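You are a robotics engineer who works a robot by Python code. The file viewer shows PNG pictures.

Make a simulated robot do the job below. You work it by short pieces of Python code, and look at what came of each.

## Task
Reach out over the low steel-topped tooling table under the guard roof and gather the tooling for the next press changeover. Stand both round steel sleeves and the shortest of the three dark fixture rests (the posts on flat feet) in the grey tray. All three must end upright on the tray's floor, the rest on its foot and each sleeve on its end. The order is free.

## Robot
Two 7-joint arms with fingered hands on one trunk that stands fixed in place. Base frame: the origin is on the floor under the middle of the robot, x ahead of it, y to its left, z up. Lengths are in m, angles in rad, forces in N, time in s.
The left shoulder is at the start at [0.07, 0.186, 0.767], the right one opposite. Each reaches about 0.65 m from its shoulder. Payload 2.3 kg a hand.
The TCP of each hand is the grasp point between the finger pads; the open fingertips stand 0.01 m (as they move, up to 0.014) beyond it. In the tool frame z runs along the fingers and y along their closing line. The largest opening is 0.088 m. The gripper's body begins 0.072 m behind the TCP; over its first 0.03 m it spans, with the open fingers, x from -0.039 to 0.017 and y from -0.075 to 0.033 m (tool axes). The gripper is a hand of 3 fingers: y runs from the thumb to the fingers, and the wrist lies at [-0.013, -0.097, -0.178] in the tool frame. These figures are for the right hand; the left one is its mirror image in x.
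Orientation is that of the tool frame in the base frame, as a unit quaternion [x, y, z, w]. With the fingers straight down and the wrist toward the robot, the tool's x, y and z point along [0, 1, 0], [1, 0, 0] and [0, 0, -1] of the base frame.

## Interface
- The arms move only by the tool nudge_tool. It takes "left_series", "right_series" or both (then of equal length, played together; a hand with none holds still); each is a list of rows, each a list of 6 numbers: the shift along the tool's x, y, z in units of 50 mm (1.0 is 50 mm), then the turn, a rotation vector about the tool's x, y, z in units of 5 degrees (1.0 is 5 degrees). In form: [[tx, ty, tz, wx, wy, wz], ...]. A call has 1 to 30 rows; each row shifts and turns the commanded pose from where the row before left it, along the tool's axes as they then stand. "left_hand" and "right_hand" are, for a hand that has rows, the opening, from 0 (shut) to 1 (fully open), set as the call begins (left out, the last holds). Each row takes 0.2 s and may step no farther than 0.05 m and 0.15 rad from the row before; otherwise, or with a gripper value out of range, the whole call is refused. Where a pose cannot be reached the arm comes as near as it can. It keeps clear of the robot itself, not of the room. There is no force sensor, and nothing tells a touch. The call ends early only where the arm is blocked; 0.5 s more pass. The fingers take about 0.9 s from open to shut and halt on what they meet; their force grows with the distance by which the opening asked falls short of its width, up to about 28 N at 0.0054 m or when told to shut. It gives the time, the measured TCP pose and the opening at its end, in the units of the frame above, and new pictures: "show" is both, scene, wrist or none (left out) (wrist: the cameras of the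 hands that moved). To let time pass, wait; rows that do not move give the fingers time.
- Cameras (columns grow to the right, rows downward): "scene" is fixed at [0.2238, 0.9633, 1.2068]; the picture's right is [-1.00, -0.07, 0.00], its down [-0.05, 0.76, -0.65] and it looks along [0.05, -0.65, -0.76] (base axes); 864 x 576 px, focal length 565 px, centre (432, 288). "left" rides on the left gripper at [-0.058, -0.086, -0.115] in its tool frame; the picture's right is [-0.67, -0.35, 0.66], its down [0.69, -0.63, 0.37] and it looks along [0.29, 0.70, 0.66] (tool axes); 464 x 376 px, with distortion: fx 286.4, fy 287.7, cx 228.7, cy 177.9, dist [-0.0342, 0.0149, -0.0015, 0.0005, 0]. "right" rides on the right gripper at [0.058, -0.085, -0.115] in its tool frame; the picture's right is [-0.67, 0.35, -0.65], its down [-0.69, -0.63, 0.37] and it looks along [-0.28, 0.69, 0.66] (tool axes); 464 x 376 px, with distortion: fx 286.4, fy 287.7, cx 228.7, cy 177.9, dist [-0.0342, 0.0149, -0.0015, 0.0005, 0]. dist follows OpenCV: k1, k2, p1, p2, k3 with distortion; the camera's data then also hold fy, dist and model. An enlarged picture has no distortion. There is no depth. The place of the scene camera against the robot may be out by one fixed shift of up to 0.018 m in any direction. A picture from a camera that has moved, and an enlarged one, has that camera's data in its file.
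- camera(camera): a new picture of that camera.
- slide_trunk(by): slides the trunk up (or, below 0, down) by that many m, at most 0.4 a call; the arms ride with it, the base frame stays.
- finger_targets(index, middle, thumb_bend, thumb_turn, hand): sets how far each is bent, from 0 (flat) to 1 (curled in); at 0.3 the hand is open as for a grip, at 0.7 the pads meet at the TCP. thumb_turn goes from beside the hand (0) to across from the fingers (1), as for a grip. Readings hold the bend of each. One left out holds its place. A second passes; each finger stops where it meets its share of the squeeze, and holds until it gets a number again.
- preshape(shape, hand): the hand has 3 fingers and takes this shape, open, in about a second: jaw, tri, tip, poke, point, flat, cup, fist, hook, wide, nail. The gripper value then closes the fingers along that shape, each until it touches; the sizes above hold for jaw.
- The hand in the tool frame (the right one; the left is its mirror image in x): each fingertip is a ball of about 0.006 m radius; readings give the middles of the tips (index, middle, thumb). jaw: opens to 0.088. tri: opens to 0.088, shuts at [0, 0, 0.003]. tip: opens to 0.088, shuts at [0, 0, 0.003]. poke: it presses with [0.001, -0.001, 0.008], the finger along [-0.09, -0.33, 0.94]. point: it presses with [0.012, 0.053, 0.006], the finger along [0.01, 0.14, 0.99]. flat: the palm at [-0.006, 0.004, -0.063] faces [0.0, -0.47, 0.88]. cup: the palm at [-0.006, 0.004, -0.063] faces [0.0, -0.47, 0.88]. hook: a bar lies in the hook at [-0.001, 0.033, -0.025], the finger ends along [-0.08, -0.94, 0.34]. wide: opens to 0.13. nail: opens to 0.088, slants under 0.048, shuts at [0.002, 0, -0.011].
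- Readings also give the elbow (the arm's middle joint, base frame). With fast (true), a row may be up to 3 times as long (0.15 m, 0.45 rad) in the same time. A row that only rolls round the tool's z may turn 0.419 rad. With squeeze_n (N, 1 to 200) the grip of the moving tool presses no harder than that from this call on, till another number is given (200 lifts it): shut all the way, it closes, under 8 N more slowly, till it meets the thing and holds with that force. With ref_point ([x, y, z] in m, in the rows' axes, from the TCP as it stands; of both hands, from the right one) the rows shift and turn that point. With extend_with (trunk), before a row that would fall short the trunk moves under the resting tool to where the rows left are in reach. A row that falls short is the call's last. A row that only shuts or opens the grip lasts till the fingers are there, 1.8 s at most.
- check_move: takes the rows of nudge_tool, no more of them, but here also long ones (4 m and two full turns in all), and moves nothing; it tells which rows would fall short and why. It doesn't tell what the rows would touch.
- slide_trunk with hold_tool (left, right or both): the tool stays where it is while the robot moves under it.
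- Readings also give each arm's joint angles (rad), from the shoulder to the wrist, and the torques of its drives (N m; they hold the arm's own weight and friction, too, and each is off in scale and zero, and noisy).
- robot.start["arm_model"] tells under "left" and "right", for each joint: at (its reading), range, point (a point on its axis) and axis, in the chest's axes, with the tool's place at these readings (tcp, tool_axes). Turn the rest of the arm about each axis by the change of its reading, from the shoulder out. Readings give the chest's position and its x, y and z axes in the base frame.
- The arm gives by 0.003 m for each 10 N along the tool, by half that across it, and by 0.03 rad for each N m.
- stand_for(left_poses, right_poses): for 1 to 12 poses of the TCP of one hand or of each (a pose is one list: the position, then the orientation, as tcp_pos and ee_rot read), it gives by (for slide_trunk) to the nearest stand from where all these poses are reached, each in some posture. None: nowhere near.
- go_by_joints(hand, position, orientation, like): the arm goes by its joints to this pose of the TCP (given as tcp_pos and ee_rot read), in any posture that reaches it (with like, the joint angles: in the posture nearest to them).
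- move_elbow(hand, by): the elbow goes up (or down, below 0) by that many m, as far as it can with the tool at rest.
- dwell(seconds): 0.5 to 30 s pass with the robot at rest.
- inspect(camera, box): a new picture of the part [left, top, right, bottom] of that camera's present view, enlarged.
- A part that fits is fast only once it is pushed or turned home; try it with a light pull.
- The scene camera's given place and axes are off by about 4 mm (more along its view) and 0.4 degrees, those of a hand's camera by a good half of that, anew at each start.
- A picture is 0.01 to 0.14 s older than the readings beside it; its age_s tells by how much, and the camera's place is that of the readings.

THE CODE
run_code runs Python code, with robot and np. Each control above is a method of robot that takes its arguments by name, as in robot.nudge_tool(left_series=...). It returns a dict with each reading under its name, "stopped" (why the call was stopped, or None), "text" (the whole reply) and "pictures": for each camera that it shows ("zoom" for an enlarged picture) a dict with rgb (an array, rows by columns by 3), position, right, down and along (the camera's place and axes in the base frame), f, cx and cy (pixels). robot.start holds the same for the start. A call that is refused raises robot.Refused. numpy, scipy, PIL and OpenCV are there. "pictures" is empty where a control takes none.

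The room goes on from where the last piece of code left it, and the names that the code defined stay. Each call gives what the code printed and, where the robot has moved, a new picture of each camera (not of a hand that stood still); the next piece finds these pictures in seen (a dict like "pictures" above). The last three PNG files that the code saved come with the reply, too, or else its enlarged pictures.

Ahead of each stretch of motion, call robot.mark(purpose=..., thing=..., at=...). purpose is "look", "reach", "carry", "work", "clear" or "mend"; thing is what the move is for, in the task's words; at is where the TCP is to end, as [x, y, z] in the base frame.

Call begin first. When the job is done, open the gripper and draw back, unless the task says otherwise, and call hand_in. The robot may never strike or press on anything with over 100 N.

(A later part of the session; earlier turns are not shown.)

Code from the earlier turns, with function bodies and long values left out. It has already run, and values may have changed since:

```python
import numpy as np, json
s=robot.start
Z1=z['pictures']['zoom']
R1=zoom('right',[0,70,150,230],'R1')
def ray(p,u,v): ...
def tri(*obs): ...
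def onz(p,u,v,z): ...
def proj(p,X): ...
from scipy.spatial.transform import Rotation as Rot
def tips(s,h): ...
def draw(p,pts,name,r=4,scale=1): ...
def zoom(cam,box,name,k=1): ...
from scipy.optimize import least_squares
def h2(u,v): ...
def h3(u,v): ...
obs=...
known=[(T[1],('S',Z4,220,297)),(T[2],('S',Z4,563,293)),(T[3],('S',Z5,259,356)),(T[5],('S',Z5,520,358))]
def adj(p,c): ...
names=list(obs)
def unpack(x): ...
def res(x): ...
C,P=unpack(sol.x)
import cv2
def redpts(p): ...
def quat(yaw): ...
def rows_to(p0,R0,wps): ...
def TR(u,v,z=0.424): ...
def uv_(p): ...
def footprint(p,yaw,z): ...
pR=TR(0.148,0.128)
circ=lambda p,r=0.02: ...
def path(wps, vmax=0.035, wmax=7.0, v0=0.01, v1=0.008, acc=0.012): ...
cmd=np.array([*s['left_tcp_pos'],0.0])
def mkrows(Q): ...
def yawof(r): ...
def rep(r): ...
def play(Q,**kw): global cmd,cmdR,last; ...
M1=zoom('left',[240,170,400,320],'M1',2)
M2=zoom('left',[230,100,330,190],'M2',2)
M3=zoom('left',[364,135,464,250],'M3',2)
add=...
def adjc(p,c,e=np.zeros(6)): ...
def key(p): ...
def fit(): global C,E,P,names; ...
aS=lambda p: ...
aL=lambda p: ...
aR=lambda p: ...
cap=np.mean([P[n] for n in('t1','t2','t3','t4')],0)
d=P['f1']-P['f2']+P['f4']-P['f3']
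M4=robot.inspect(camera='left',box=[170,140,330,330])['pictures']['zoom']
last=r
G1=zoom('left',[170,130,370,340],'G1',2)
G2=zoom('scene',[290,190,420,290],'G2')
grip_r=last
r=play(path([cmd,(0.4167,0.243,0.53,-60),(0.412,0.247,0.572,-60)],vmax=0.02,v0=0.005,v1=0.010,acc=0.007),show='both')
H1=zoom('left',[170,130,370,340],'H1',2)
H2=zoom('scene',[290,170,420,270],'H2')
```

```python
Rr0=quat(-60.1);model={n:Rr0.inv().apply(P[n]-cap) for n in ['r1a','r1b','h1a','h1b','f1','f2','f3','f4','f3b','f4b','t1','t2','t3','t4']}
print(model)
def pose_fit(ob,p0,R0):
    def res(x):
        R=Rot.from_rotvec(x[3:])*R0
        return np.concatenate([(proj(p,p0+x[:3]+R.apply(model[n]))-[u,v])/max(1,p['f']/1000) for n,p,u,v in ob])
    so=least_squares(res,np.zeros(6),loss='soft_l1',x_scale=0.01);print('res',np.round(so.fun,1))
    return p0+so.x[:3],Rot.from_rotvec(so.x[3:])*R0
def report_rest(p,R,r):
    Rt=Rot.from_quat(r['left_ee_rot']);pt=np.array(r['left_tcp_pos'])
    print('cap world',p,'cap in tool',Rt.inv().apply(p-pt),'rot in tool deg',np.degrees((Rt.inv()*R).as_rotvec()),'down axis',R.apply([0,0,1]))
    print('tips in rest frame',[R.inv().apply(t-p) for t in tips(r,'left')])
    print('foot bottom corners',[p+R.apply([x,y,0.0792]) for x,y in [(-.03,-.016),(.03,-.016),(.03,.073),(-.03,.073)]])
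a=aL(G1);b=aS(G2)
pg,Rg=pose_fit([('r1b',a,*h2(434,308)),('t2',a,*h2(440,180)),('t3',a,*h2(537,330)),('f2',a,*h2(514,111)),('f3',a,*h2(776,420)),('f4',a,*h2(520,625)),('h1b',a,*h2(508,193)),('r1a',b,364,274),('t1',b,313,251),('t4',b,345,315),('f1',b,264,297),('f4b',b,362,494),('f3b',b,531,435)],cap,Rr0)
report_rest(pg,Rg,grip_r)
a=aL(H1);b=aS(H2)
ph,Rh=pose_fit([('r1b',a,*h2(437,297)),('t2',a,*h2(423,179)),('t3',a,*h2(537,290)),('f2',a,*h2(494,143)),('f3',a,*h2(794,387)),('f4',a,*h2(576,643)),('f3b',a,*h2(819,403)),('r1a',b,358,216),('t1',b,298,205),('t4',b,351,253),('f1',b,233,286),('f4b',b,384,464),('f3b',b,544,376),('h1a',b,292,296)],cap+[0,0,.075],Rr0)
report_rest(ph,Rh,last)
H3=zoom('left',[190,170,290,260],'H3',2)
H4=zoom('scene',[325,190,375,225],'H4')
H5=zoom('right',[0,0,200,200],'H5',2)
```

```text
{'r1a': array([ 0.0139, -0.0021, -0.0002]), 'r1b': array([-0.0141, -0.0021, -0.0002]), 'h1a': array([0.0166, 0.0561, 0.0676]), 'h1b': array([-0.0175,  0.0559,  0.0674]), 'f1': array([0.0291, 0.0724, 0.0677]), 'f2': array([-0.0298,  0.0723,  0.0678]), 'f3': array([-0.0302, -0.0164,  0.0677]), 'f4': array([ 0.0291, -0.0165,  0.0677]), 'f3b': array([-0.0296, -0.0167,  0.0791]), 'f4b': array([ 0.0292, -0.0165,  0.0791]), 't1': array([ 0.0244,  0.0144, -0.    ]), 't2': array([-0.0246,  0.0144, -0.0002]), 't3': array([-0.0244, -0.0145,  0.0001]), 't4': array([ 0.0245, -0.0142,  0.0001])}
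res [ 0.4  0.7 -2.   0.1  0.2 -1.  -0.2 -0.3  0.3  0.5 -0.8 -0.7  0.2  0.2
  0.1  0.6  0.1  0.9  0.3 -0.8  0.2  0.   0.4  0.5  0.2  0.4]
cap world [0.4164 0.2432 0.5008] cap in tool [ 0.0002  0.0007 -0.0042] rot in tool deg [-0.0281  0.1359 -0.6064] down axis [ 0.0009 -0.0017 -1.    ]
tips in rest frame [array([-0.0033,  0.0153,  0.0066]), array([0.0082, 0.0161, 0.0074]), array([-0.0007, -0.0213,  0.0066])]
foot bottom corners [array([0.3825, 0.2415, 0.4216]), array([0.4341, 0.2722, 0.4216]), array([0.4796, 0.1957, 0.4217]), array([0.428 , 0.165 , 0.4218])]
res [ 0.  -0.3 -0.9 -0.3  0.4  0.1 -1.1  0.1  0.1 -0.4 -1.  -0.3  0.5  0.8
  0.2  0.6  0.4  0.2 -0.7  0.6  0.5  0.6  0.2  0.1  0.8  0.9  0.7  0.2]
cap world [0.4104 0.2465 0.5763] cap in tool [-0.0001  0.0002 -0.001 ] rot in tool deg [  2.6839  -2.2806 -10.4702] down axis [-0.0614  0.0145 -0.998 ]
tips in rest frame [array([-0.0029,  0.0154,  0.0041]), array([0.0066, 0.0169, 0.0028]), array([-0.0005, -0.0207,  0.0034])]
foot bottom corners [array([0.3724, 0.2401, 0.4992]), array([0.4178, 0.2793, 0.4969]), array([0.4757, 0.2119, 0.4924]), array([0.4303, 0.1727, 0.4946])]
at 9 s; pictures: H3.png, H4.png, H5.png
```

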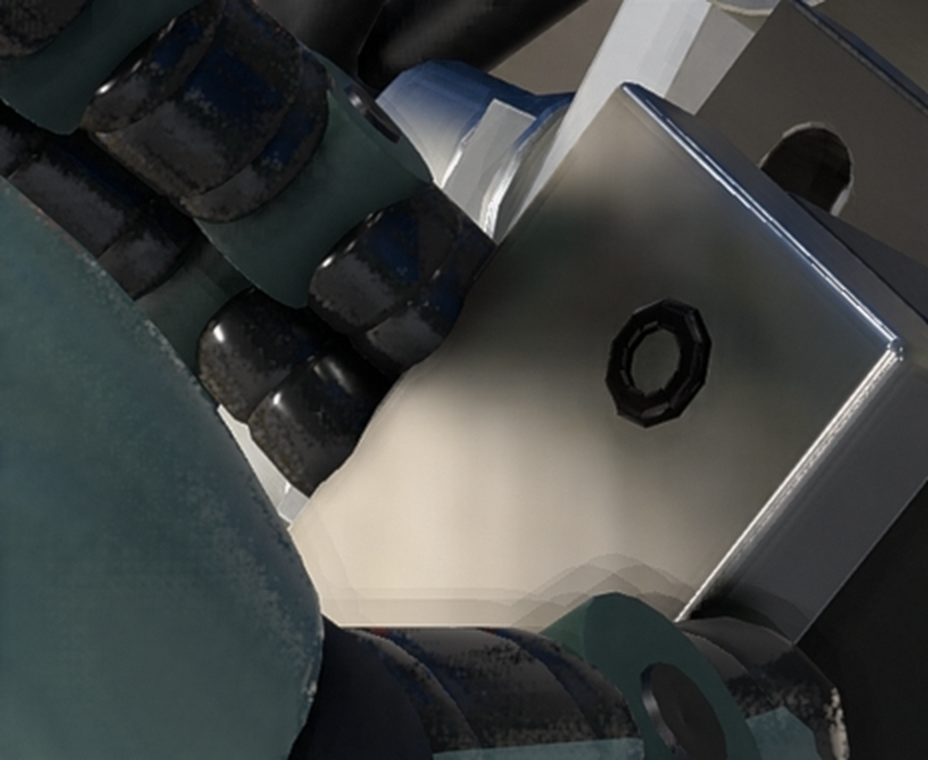

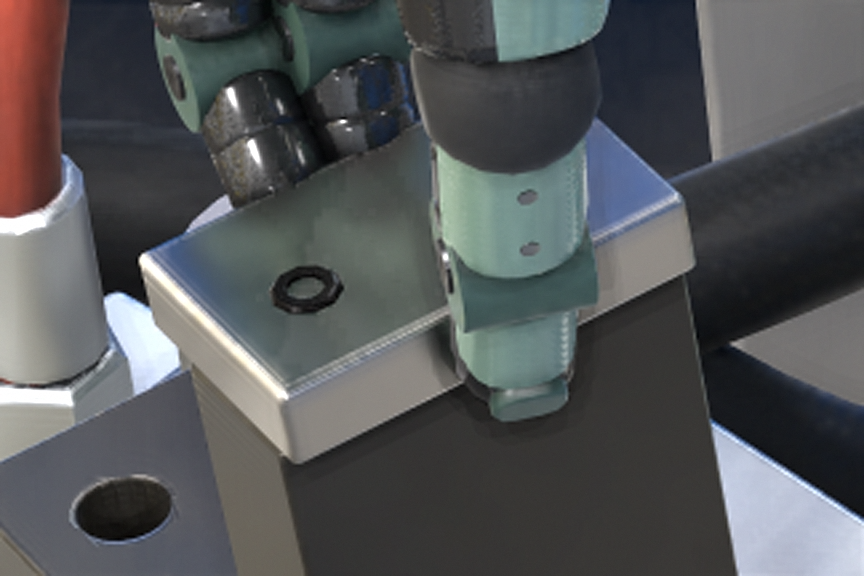

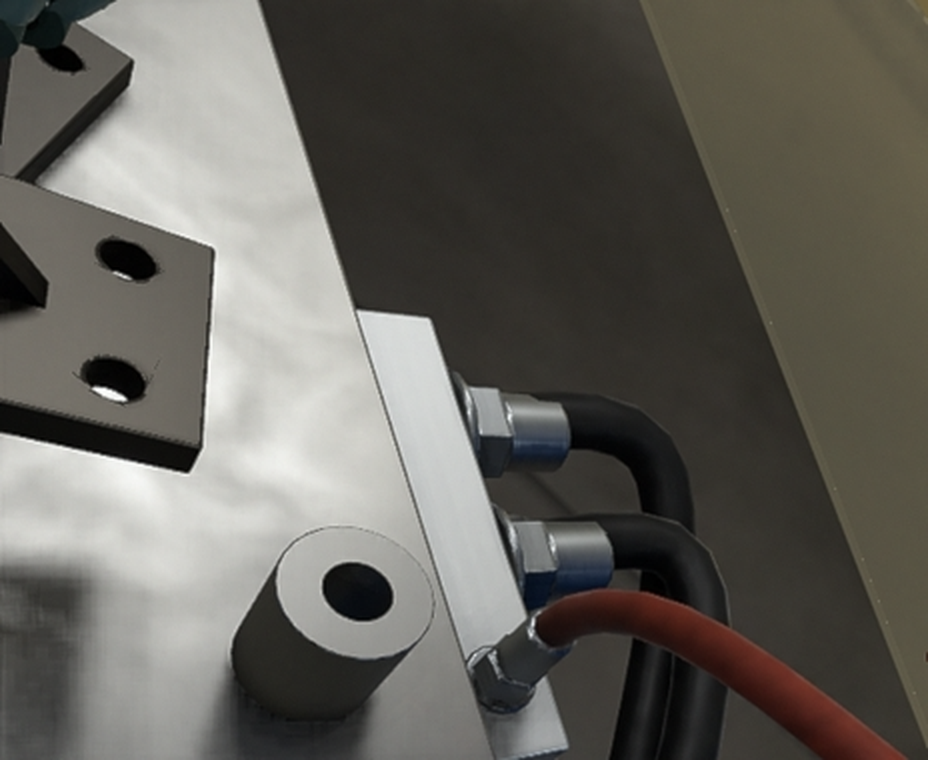

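```python
def shift(A,B,boxes):
    a=cv2.cvtColor(A['rgb'],cv2.COLOR_RGB2GRAY).astype(np.float32);b=cv2.cvtColor(B['rgb'],cv2.COLOR_RGB2GRAY).astype(np.float32);out=[]
    for (u,v) in boxes:
        u=int(u);v=int(v);t=a[v-14:v+15,u-14:u+15];m=cv2.matchTemplate(b[v-30:v+31,u-30:u+31],t,cv2.TM_CCOEFF_NORMED)
        m=cv2.resize(m,None,fx=8,fy=8,interpolation=cv2.INTER_CUBIC);j,i=np.unravel_index(m.argmax(),m.shape);out.append((round((i+.5)/8-.5-16,2),round((j+.5)/8-.5-16,2)))
    return out
fe=[h2(437,297),h2(537,290),h2(800,395),h2(580,640),h2(423,179)]
rr=robot.inspect(camera='left',box=[170,130,370,340]);print(rr.get('t'),shift(H1,rr['pictures']['zoom'],fe))
r=robot.dwell(seconds=0.5);rep(r);print(r['left_bend'])
rr=robot.inspect(camera='left',box=[170,130,370,340]);print(rr.get('t'),shift(H1,rr['pictures']['zoom'],fe))
```

```text
None [(np.float64(-0.06), np.float64(0.06)), (np.float64(-0.06), np.float64(0.06)), (np.float64(0.06), np.float64(-0.06)), (np.float64(0.06), np.float64(-0.06)), (np.float64(-0.06), np.float64(-0.06))]
t 9.2 stopped None tcp [0.4105, 0.2466, 0.5752] cmd [  0.412   0.247   0.572 -60.   ] yaw -59.7 z [ 0.  0. -1.] w 0.0184
  tips [[-0.0077, 0.015, 0.004], [0.0083, 0.0167, 0.0046], [0.0008, -0.0198, 0.0023]] elbow [0.2628, 0.2066, 0.8913] q [2.218, 0.031, -0.641, 1.648, -1.817, 1.189, 0.768] tau [9.38, -1.09, -1.12, -3.01, 0.97, 1.2, 0.16] chest [0.0052, 0.0027, 0.7676] right [0.3701, 0.0421, 0.6441]
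[0.61, 0.59, 0.6, 1.0]
None [(np.float64(4.81), np.float64(10.69)), (np.float64(7.69), np.float64(9.19)), (np.float64(-16.31), np.float64(-3.31)), (np.float64(-16.31), np.float64(-3.31)), (np.float64(0.44), np.float64(0.31))]
at 9 s; pictures: scene, 039_zoom.png, 041_zoom.png
```

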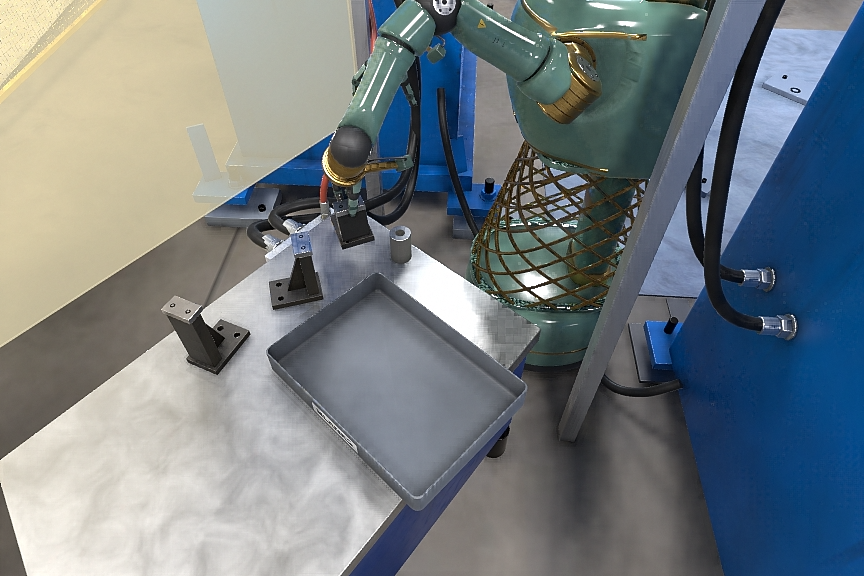

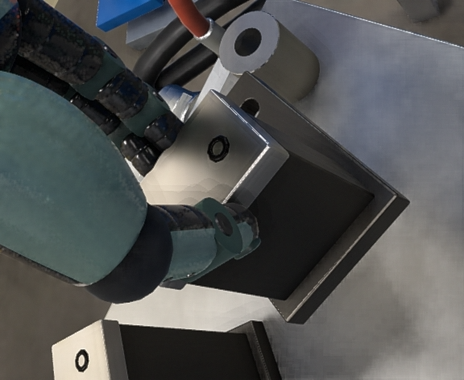

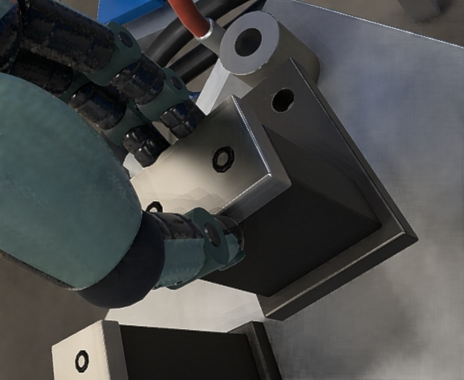

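```python
last=r
J1=zoom('left',[170,130,370,340],'J1',2)
J2=zoom('scene',[290,170,420,270],'J2')
J3=zoom('left',[190,170,290,260],'J3',2)
```

```text
at 9 s; pictures: J1.png, J2.png, J3.png
```

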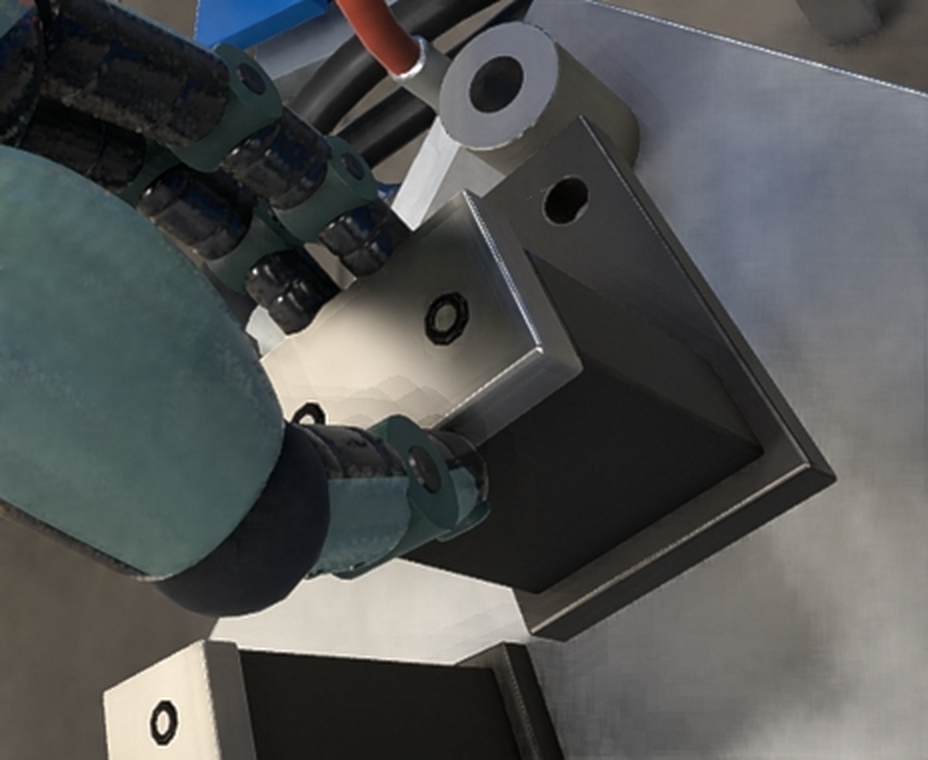

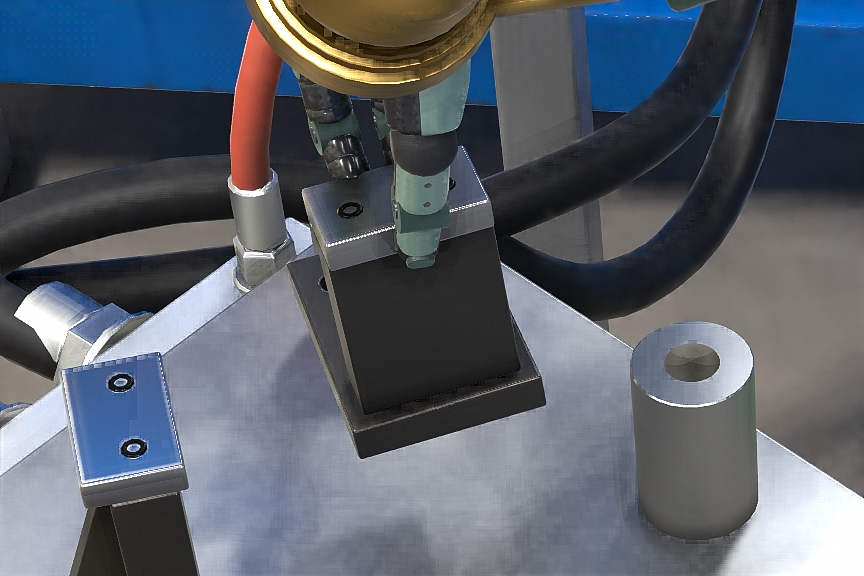

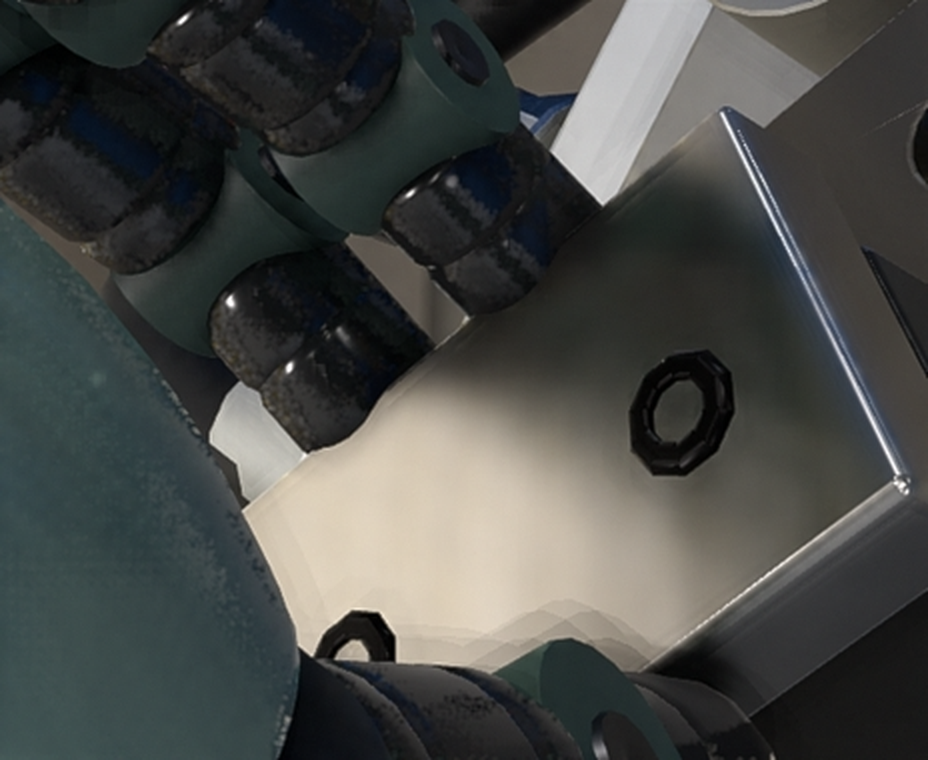

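```python
a=aL(J1);b=aS(J2)
pj,Rj=pose_fit([('r1b',a,*h2(447,318)),('t2',a,*h2(465,190)),('t3',a,*h2(541,349)),('f2',a,*h2(582,115)),('f3',a,*h2(809,463)),('f4',a,*h2(532,635)),('f3b',a,*h2(836,479)),('h1b',a,*h2(566,200)),('r1a',b,350,210),('t1',b,303,189),('t4',b,327,246),('t3',b,489,200),('f1',b,287,262),('f4b',b,361,459),('f3b',b,546,404)],cap+[0,0,.075],Rr0)
report_rest(pj,Rj,last)
```

```text
res [-0.1  0.4 -0.8 -0.6  0.2  0.  -0.5  0.1  1.5 -0.7 -0.6 -0.7  0.9  0.6
  0.4 -0.1  0.3  0.2 -0.1 -0.  -0.4 -0.5  0.   0.5 -1.1  0.4 -1.1  0.
 -1.   0.9]
cap world [0.4106 0.2464 0.5762] cap in tool [-0.      0.0002 -0.001 ] rot in tool deg [ 4.6214 -1.679   5.5679] down axis [-0.0631  0.0579 -0.9963]
tips in rest frame [array([-0.0061,  0.0158,  0.004 ]), array([0.01 , 0.016, 0.004]), array([-0.001 , -0.0197,  0.0049])]
foot bottom corners [array([0.3717, 0.2529, 0.4995]), array([0.4262, 0.2781, 0.4975]), array([0.4631, 0.1974, 0.4905]), array([0.4087, 0.1723, 0.4925])]
at 9 s; pictures: none, as the robot has not moved
```

```python
robot.mark(purpose='mend',thing='shortest fixture rest',at=[0.412,0.247,0.489])
Qd=np.array([[0.412,0.247,z,-60] for z in (0.552,0.526,0.508,0.500,0.498)])
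r=play(Qd,show='both');print(r['left_bend'])
K1=zoom('left',[170,130,370,340],'K1',2)
K2=zoom('scene',[290,190,420,290],'K2')
```

```text
t 10.8 stopped None tcp [0.4123, 0.2449, 0.4993] cmd [  0.412   0.247   0.498 -60.   ] yaw -60.1 z [ 0.001  -0.0039 -1.    ] w 0.0178
  tips [[-0.008, 0.0157, 0.0029], [0.0097, 0.016, 0.003], [-0.0007, -0.0209, 0.0032]] elbow [0.2854, 0.2241, 0.8398] q [1.988, 0.112, -0.539, 1.559, -1.691, 1.086, 0.621] tau [9.18, -1.44, -0.95, -1.81, 0.58, 0.73, 0.08] chest [0.0048, 0.0025, 0.7677] right [0.3703, 0.0421, 0.6438]
[0.62, 0.61, 0.56, 1.0]
at 11 s; pictures: scene, left, K1.png, K2.png
```

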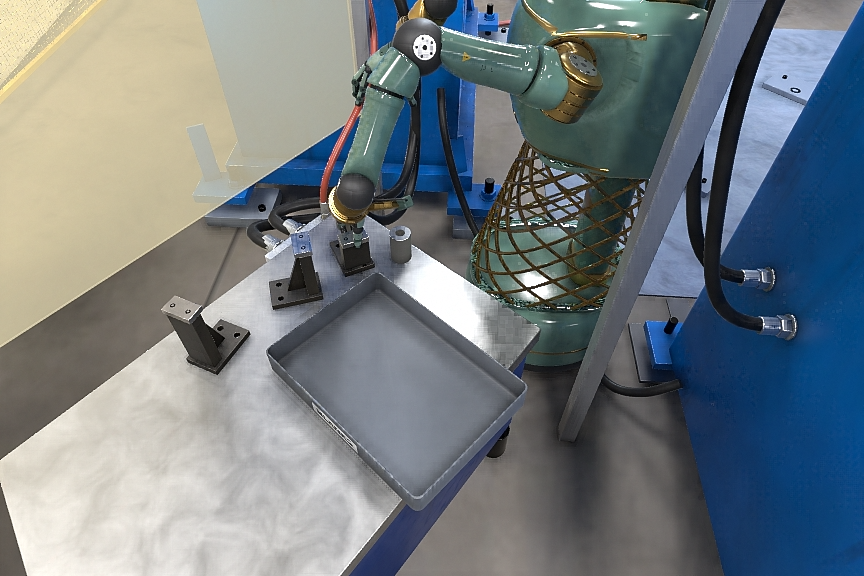

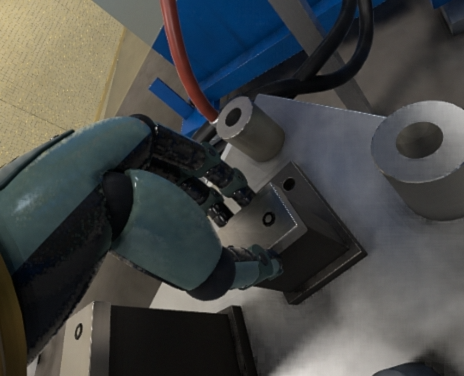

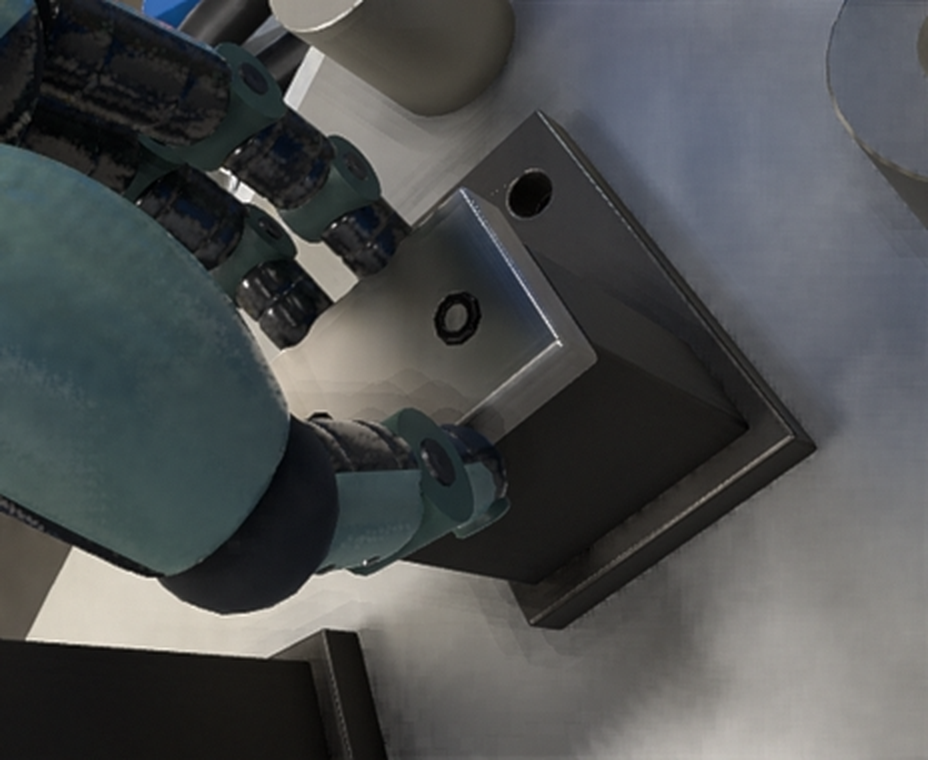

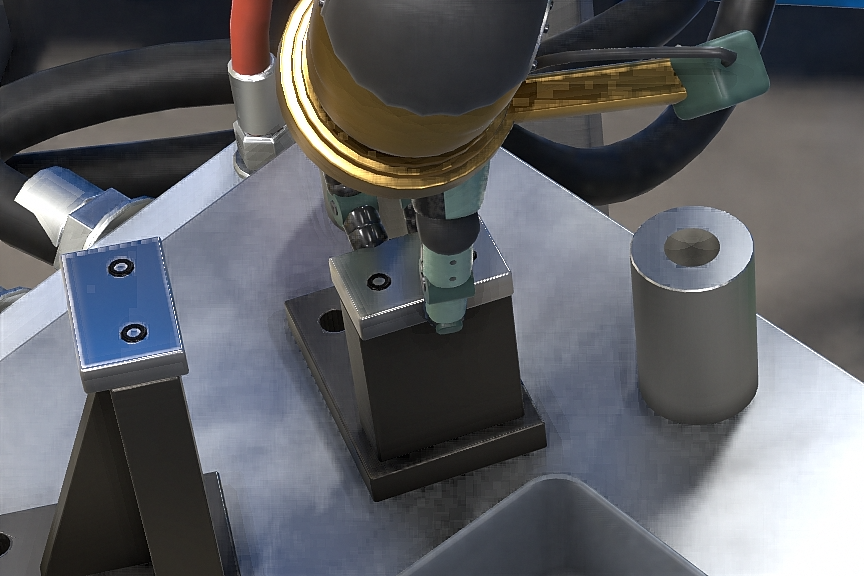

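```python
a=aL(K1);b=aS(K2)
pk,Rk=pose_fit([('r1b',a,*h2(458,318)),('t2',a,*h2(462,187)),('t3',a,*h2(559,342)),('f2',a,*h2(538,110)),('f3',a,*h2(796,431)),('f4',a,*h2(532,625)),('f3b',a,*h2(817,447)),('h1b',a,*h2(530,193)),('r1a',b,379,282),('t1',b,330,258),('t4',b,359,322),('t3',b,511,271),('f1',b,285,302),('f4b',b,375,502),('f3b',b,546,446)],cap,Rr0)
report_rest(pk,Rk,last)
# gusset edge from the right camera while lifted (plane x=-0.004 of the rest)
def onplane(p,u,v,p0,R,x):
    o,d=ray(p,u,v);o=R.inv().apply(o-p0);d=R.inv().apply(d);return o+d*(x-o[0])/d[0]
for uv in [(46,305),(0,250)]: print('gusset near edge',onplane(aR(H5),*h2(*uv),ph,Rh,-0.004))
for uv in [(47,283),(0,222)]: print('gusset far edge',onplane(aR(H5),*h2(*uv),ph,Rh,0.004))
for uv in [(38,128),(0,85)]: print('gusset far edge 0',onplane(aR(R1),*uv,cap,Rr0,0.004))
for uv in [(32,143),(0,108)]: print('gusset near edge 0',onplane(aR(R1),*uv,cap,Rr0,-0.004))
print('cap thickness',onplane(aS(K2),362,339,pk,Rk,0.0245),onplane(aS(K2),359,322,pk,Rk,0.0245))
print('post', onplane(aL(K1),*h2(748,427),pk,Rk,-0.024),onplane(aL(K1),*h2(680,330),pk,Rk,-0.024))
print('rest2 gusset',[onplane(aS(Z1),*uv,np.array([0.4837,0.3086,0.5415]),quat(19.5),0.004) for uv in [(217,457),(247,322),(290,443)]])
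```

```text
res [-0.3  0.  -0.6  0.5  0.6 -0.4 -0.3  0.1 -0.1  0.2 -0.1 -0.8  0.1  0.2
  0.3  0.3  0.2  0.2  0.   0.5  0.3 -1.  -0.1  0.6  0.3 -0.4  0.6 -0.
  0.4  0.1]
cap world [0.4111 0.2455 0.5002] cap in tool [-0.0007 -0.0012 -0.0009] rot in tool deg [ 0.2289 -0.0986  1.1207] down axis [-0.0024 -0.0012 -1.    ]
tips in rest frame [array([-0.0069,  0.017 ,  0.0037]), array([0.0108, 0.017 , 0.0038]), array([-0.0003, -0.0197,  0.0041])]
foot bottom corners [array([0.3769, 0.245 , 0.421 ]), array([0.4295, 0.2739, 0.4209]), array([0.4723, 0.1959, 0.4209]), array([0.4197, 0.167 , 0.421 ])]
gusset near edge [-0.004   0.0425  0.0622]
gusset near edge [-0.004   0.0335  0.0497]
gusset far edge [0.004  0.0424 0.0649]
gusset far edge [0.004  0.0329 0.0508]
gusset far edge 0 [0.004  0.0424 0.0673]
gusset far edge 0 [0.004  0.028  0.0445]
gusset near edge 0 [-0.004   0.0425  0.067 ]
gusset near edge 0 [-0.004   0.0305  0.0478]
cap thickness [ 0.0245 -0.0122  0.0105] [ 0.0245 -0.0119  0.0034]
post [-0.024  -0.0105  0.0695] [-0.024   0.0135  0.0744]
rest2 gusset [array([0.004 , 0.0423, 0.1072]), array([0.004 , 0.0158, 0.03  ]), array([0.004 , 0.0108, 0.1075])]
at 11 s; pictures: none, as the robot has not moved
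```

```python
Qd=np.array([[0.412,0.2465,0.498,-60],[0.412,0.246,0.497,-60.3],[0.4117,0.245,0.492,-60.7],[0.4115,0.2445,0.4885,-61]])
r=play(Qd,left_hand=0.52)
r=robot.nudge_tool(left_series=[[0]*6],left_hand=0.0,show='both');last=r;rep(r);print(r['left_bend'])
K3=zoom('left',[170,130,370,340],'K3',2)
K4=zoom('scene',[290,190,420,290],'K4')
```

```text
t 12.7 stopped None tcp [0.4119, 0.2432, 0.4886] cmd [  0.4115   0.2445   0.4885 -61.    ] yaw -60.8 z [-0.0044  0.0009 -1.    ] w 0.0461
  tips [[-0.0052, 0.0284, 0.0043], [0.0099, 0.0289, 0.0033], [0.0001, -0.03, 0.0023]] elbow [0.2891, 0.2238, 0.8315] q [1.943, 0.12, -0.527, 1.52, -1.686, 1.08, 0.616] tau [6.86, -0.49, -0.63, -0.95, 0.23, 0.28, 0.0] chest [0.0039, 0.0021, 0.767] right [0.3699, 0.0419, 0.644]
t 14.6 stopped None tcp [0.4111, 0.2447, 0.4868] cmd [  0.4115   0.2445   0.4885 -61.    ] yaw -61.0 z [-0.0024  0.0014 -1.    ] w 0.0159
  tips [[-0.0064, 0.0103, 0.0023], [0.0088, 0.0099, 0.0018], [0.0003, -0.0179, 0.0005]] elbow [0.2902, 0.2235, 0.8275] q [1.941, 0.12, -0.524, 1.529, -1.681, 1.073, 0.597] tau [9.16, -0.57, -0.52, -2.34, 0.61, 1.13, 0.14] chest [0.0048, 0.0025, 0.7668] right [0.3698, 0.0386, 0.6427]
[0.66, 0.68, 0.6, 1.0]
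at 15 s; pictures: scene, left, K3.png, K4.png
```

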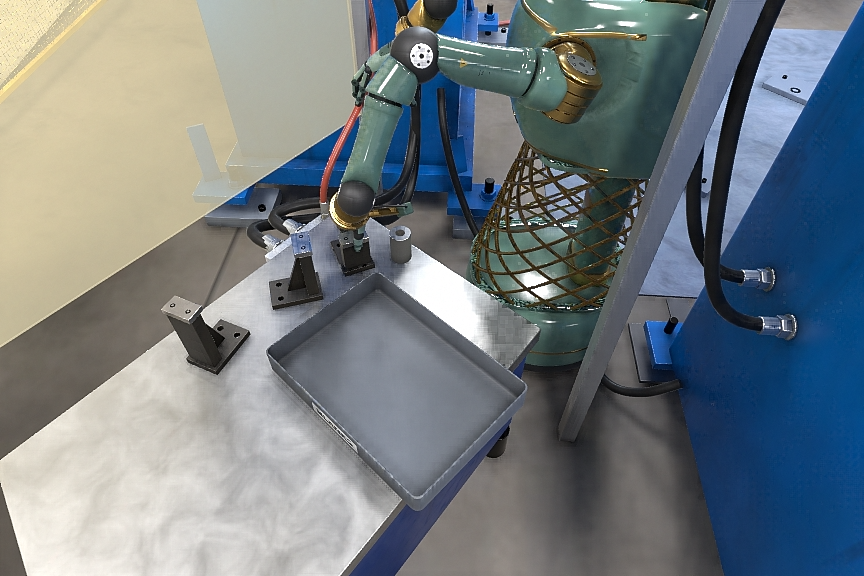

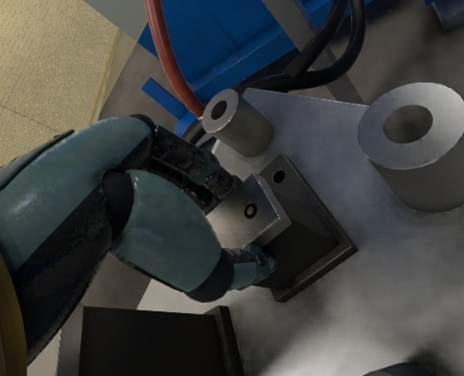

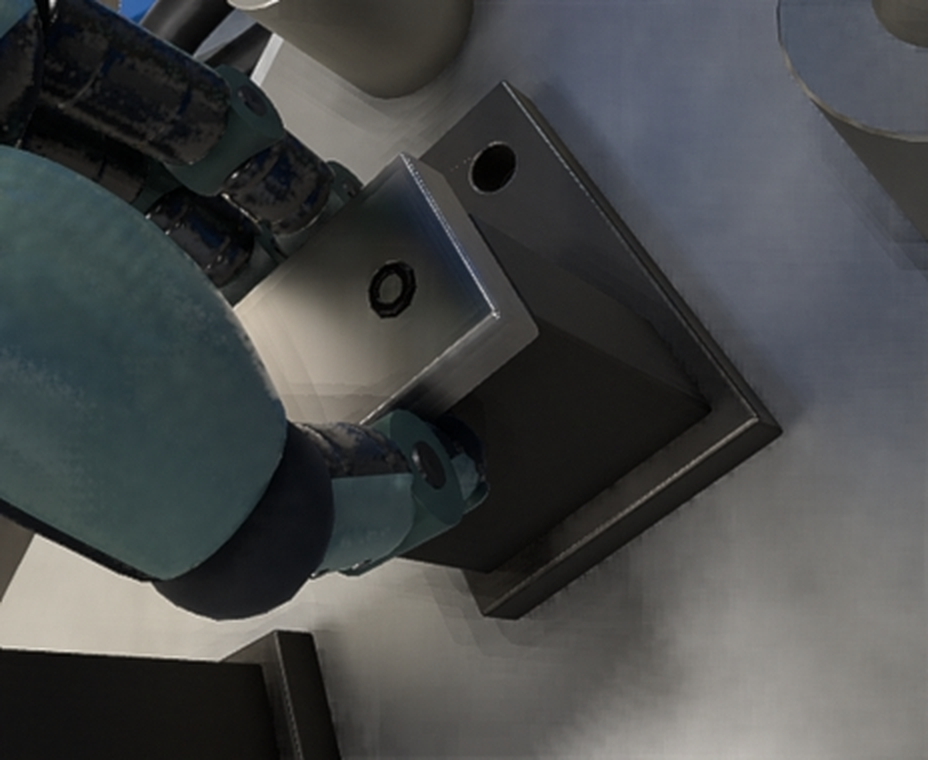

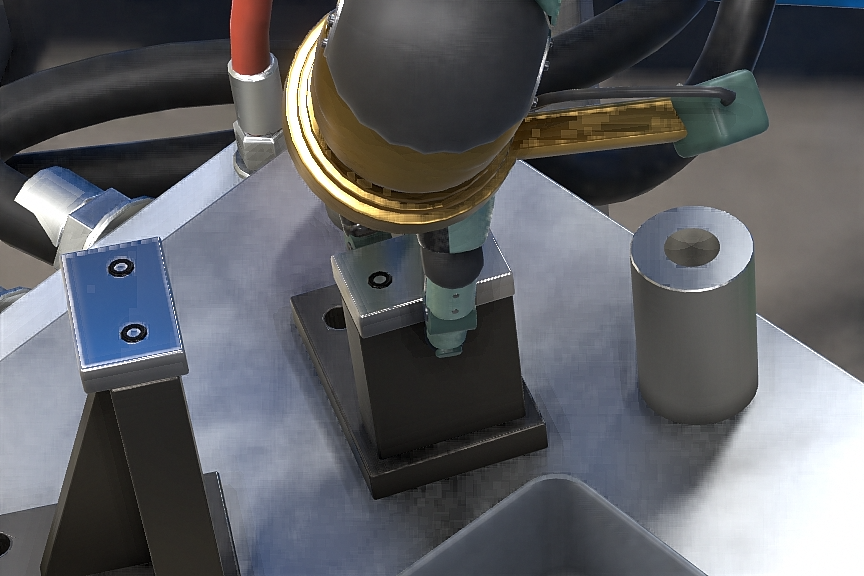

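```python
grip_r2=last
print({k:last[k] for k in last if k.startswith('right') }); print(s['right_joint angles'],s['right_elbow'])
robot.mark(purpose='carry',thing='shortest fixture rest',at=[float(pR[0]),float(pR[1]),0.491])
r=play(path([cmd,(0.4115,0.2445,0.52,-61),(0.405,0.253,0.562,-61)],vmax=0.02,v0=0.006,v1=0.010,acc=0.007),show='both');print(r['left_bend'])
N1=zoom('left',[170,130,370,340],'N1',2)
N2=zoom('scene',[290,170,420,270],'N2')
print({k:last[k] for k in last if k.startswith('right') })
```

```text
{'right_tcp_pos': [0.3698, 0.0386, 0.6427], 'right_ee_rot': [0.707, 0.707, -0.001, -0.001], 'right_width': 0.0876, 'right_shape': 'jaw', 'right_bend': [0.3, 0.3, 0.3, 0.97], 'right_fingertips': [[0.0053, 0.0489, 0.0017], [-0.009, 0.0507, 0.003], [-0.0005, -0.0501, 0.0008]], 'right_joint angles': [2.272, 0.016, 1.196, 1.895, 1.497, 1.199, -1.257], 'right_joint torques': [5.82, 2.22, 2.3, -1.2, -0.37, 0.06, 0.07], 'right_elbow': [0.2499, -0.1666, 0.9086]}
[2.267, 0.016, 1.19, 1.888, 1.494, 1.196, -1.262] [0.2513, -0.1683, 0.9064]
t 16.2 stopped None tcp [0.4061, 0.2528, 0.5636] cmd [  0.405   0.253   0.562 -61.   ] yaw -61.2 z [ 0.0009  0.0044 -1.    ] w 0.0145
  tips [[-0.0045, 0.0099, 0.003], [0.0088, 0.0099, 0.0018], [-0.0008, -0.0192, 0.0028]] elbow [0.2672, 0.2101, 0.8817] q [2.183, 0.054, -0.649, 1.644, -1.81, 1.196, 0.709] tau [9.36, -1.83, -1.01, -3.0, 0.87, 1.24, 0.16] chest [0.0048, 0.0025, 0.7669] right [0.3698, 0.0384, 0.6428]
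[0.67, 0.68, 0.6, 1.0]
{'right_tcp_pos': [0.3698, 0.0384, 0.6428], 'right_ee_rot': [0.707, 0.707, -0.001, -0.001], 'right_width': 0.0876, 'right_shape': 'jaw', 'right_bend': [0.3, 0.3, 0.3, 0.97], 'right_fingertips': [[0.0053, 0.0489, 0.0017], [-0.009, 0.0507, 0.003], [-0.0005, -0.0501, 0.0008]], 'right_joint angles': [2.272, 0.017, 1.196, 1.897, 1.497, 1.199, -1.257], 'right_joint torques': [5.09, 2.32, 2.15, -1.46, -0.36, 0.04, 0.04], 'right_elbow': [0.2521, -0.1696, 0.9112]}
at 16 s; pictures: scene, left, N1.png, N2.png
```

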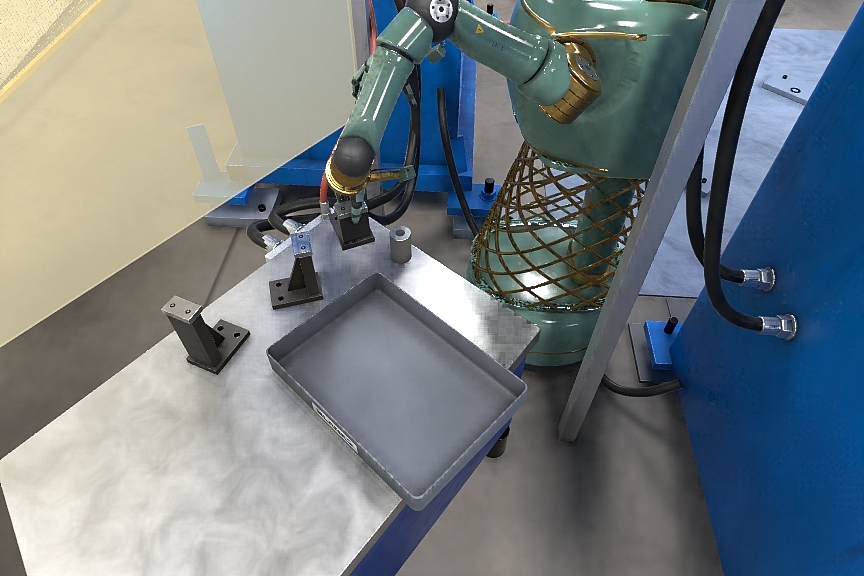

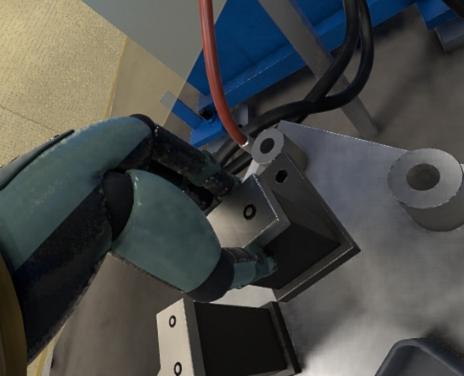

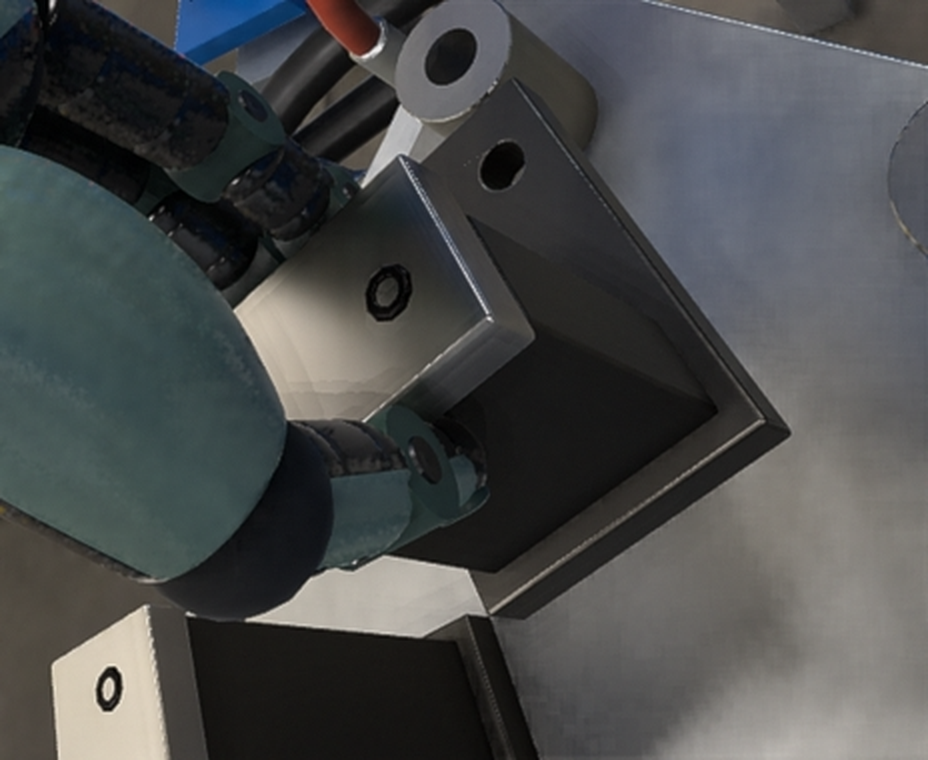

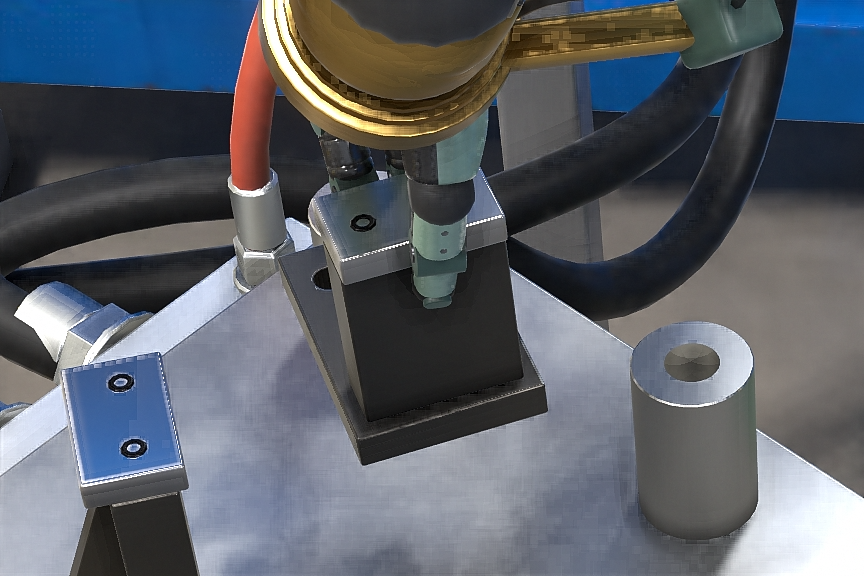

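```python
a=aL(N1);b=aS(N2)
pn,Rn=pose_fit([('r1b',a,*h2(389,292)),('t2',a,*h2(402,155)),('t3',a,*h2(490,319)),('f2',a,*h2(514,80)),('f3',a,*h2(764,419)),('f4',a,*h2(490,613)),('f3b',a,*h2(791,433)),('h1b',a,*h2(503,165)),('r1a',b,363,222),('t1',b,313,200),('t4',b,340,260),('t3',b,505,215),('f1',b,279,257),('f4b',b,363,466),('f3b',b,549,410)],cap+[0,0,.075],Rr0)
report_rest(pn,Rn,last)
Q=path([cmd,(0.372,0.325,0.568,-56),(0.352,0.42,0.568,-34),(0.358,0.490,0.553,-16),(pR[0],pR[1],0.525,-14),(pR[0],pR[1],0.502,-14)],vmax=0.028,wmax=6,v0=0.008,v1=0.008,acc=0.008)
r2=np.array([[0.5635,0.3062],[0.4789,0.2765],[0.4581,0.3317],[0.543,0.3615]])
for q in Q:
    fp=footprint(q,q[3]-2,q[2]-0.067);edge=[fp[i]+(fp[(i+1)%4]-fp[i])*t for i in range(4) for t in np.linspace(0,1,8)]
    uvs=np.array([uv_(e) for e in fp])
    print(q,'to rest2 %.3f'%min(np.linalg.norm(e[:2]-c) for e in edge for c in r2),'u',uvs[:,0].min().round(3),uvs[:,0].max().round(3),'vmin',uvs[:,1].min().round(3),'foot z %.3f'%(q[2]-0.067))
print(robot.check_move(left_series=mkrows(Q))['text'])
```

```text
res [ 0.1  0.3 -1.2 -0.1  0.4 -0.4 -0.2 -0.6  0.7 -0.7 -0.4 -0.  -0.2  0.8
  0.2  0.4  0.1  0.6 -0.1 -0.2 -0.1 -0.  -0.6  0.4  0.3  0.2  0.1 -0.1
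 -0.4  0.8]
cap world [0.4057 0.2536 0.5779] cap in tool [ 0.     -0.001  -0.0143] rot in tool deg [ 0.5772 -1.1994  2.76  ] down axis [-0.0223  0.0037 -0.9997]
tips in rest frame [array([-0.0036,  0.0112,  0.0172]), array([0.0096, 0.0106, 0.0158]), array([-0.0013, -0.018 ,  0.0173])]
foot bottom corners [array([0.3699, 0.2551, 0.4995]), array([0.4238, 0.2814, 0.4983]), array([0.4629, 0.2015, 0.4972]), array([0.409 , 0.1751, 0.4983])]
[  0.4013   0.2595   0.5628 -60.9396] to rest2 0.047 u -0.066 0.025 vmin -0.139 foot z 0.496
[  0.3942   0.2727   0.5644 -60.4859] to rest2 0.047 u -0.06 0.03 vmin -0.125 foot z 0.497
[  0.3842   0.2929   0.5664 -59.1159] to rest2 0.045 u -0.049 0.039 vmin -0.104 foot z 0.499
[  0.3744   0.3173   0.5679 -56.7929] to rest2 0.041 u -0.034 0.051 vmin -0.081 foot z 0.501
[  0.3668   0.3426   0.568  -53.4341] to rest2 0.039 u -0.016 0.065 vmin -0.058 foot z 0.501
[  0.36     0.3672   0.568  -48.0193] to rest2 0.028 u 0.004 0.079 vmin -0.036 foot z 0.501
[  0.3552   0.3886   0.568  -42.3663] to rest2 0.039 u 0.024 0.091 vmin -0.017 foot z 0.501
[  0.3524   0.4094   0.568  -36.7132] to rest2 0.057 u 0.044 0.106 vmin 0.0 foot z 0.501
[  0.3523   0.4317   0.5676 -31.0602] to rest2 0.069 u 0.059 0.13 vmin 0.012 foot z 0.501
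[  0.3538   0.4532   0.5652 -25.4071] to rest2 0.080 u 0.076 0.154 vmin 0.023 foot z 0.498
[  0.3561   0.4745   0.5602 -19.754 ] to rest2 0.098 u 0.093 0.178 vmin 0.034 foot z 0.493
[  0.3587   0.4947   0.5463 -15.0594] to rest2 0.119 u 0.109 0.2 vmin 0.045 foot z 0.479
[  0.3595   0.5002   0.5246 -14.    ] to rest2 0.125 u 0.114 0.206 vmin 0.048 foot z 0.458
[  0.3595   0.5002   0.5095 -14.    ] to rest2 0.125 u 0.114 0.206 vmin 0.048 foot z 0.443
[  0.3595   0.5002   0.502  -14.    ] to rest2 0.125 u 0.114 0.206 vmin 0.048 foot z 0.435
every row is in reach
left fingertips at the last pose, as now bent (base frame): [[0.368, 0.493, 0.5], [0.371, 0.506, 0.501], [0.341, 0.505, 0.501]]
at 16 s; pictures: scene
```

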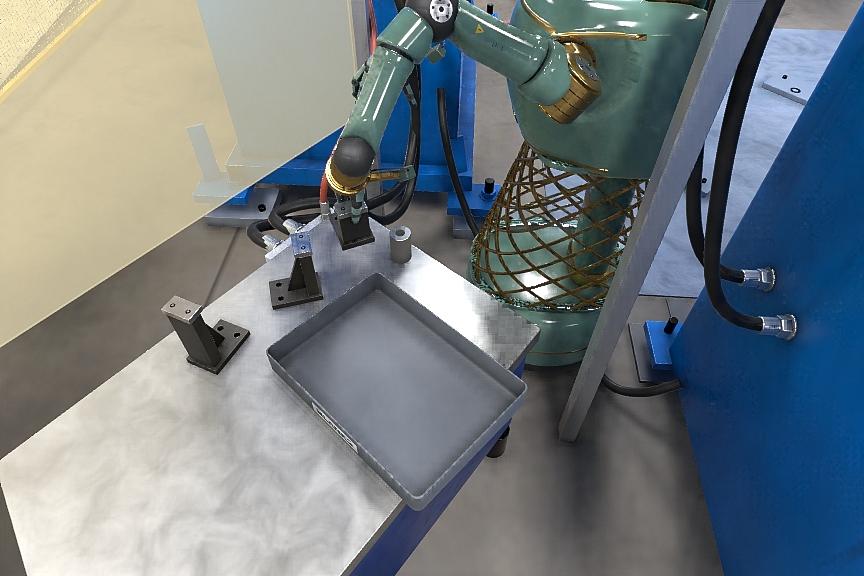

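```python
Q=path([cmd,(0.366,0.325,0.568,-58),(0.346,0.42,0.568,-38),(0.357,0.490,0.553,-17),(pR[0],pR[1],0.525,-14),(pR[0],pR[1],0.4885,-14)],vmax=0.028,wmax=6,v0=0.008,v1=0.003,acc=0.006)
r=play(Q,show='both');print(r['left_bend'])
O1=zoom('left',[170,130,370,340],'O1',2)
O2=zoom('scene',[300,290,450,400],'O2')
```

```text
t 20.0 stopped None tcp [0.3597, 0.5015, 0.4903] cmd [  0.3595   0.5002   0.4885 -14.    ] yaw -14.1 z [ 0.004  -0.0019 -1.    ] w 0.0138
  tips [[-0.0049, 0.0092, 0.003], [0.0092, 0.0096, 0.0023], [-0.0013, -0.0187, 0.003]] elbow [0.2201, 0.3574, 0.7868] q [1.808, 0.782, -0.752, 0.995, -1.656, 1.117, 1.08] tau [6.39, -1.49, -0.74, -3.24, 0.97, 0.54, 0.15] chest [0.0031, 0.0045, 0.7652] right [0.3696, 0.0382, 0.643]
[0.68, 0.68, 0.56, 1.0]
at 20 s; pictures: scene, left, O1.png, O2.png
```

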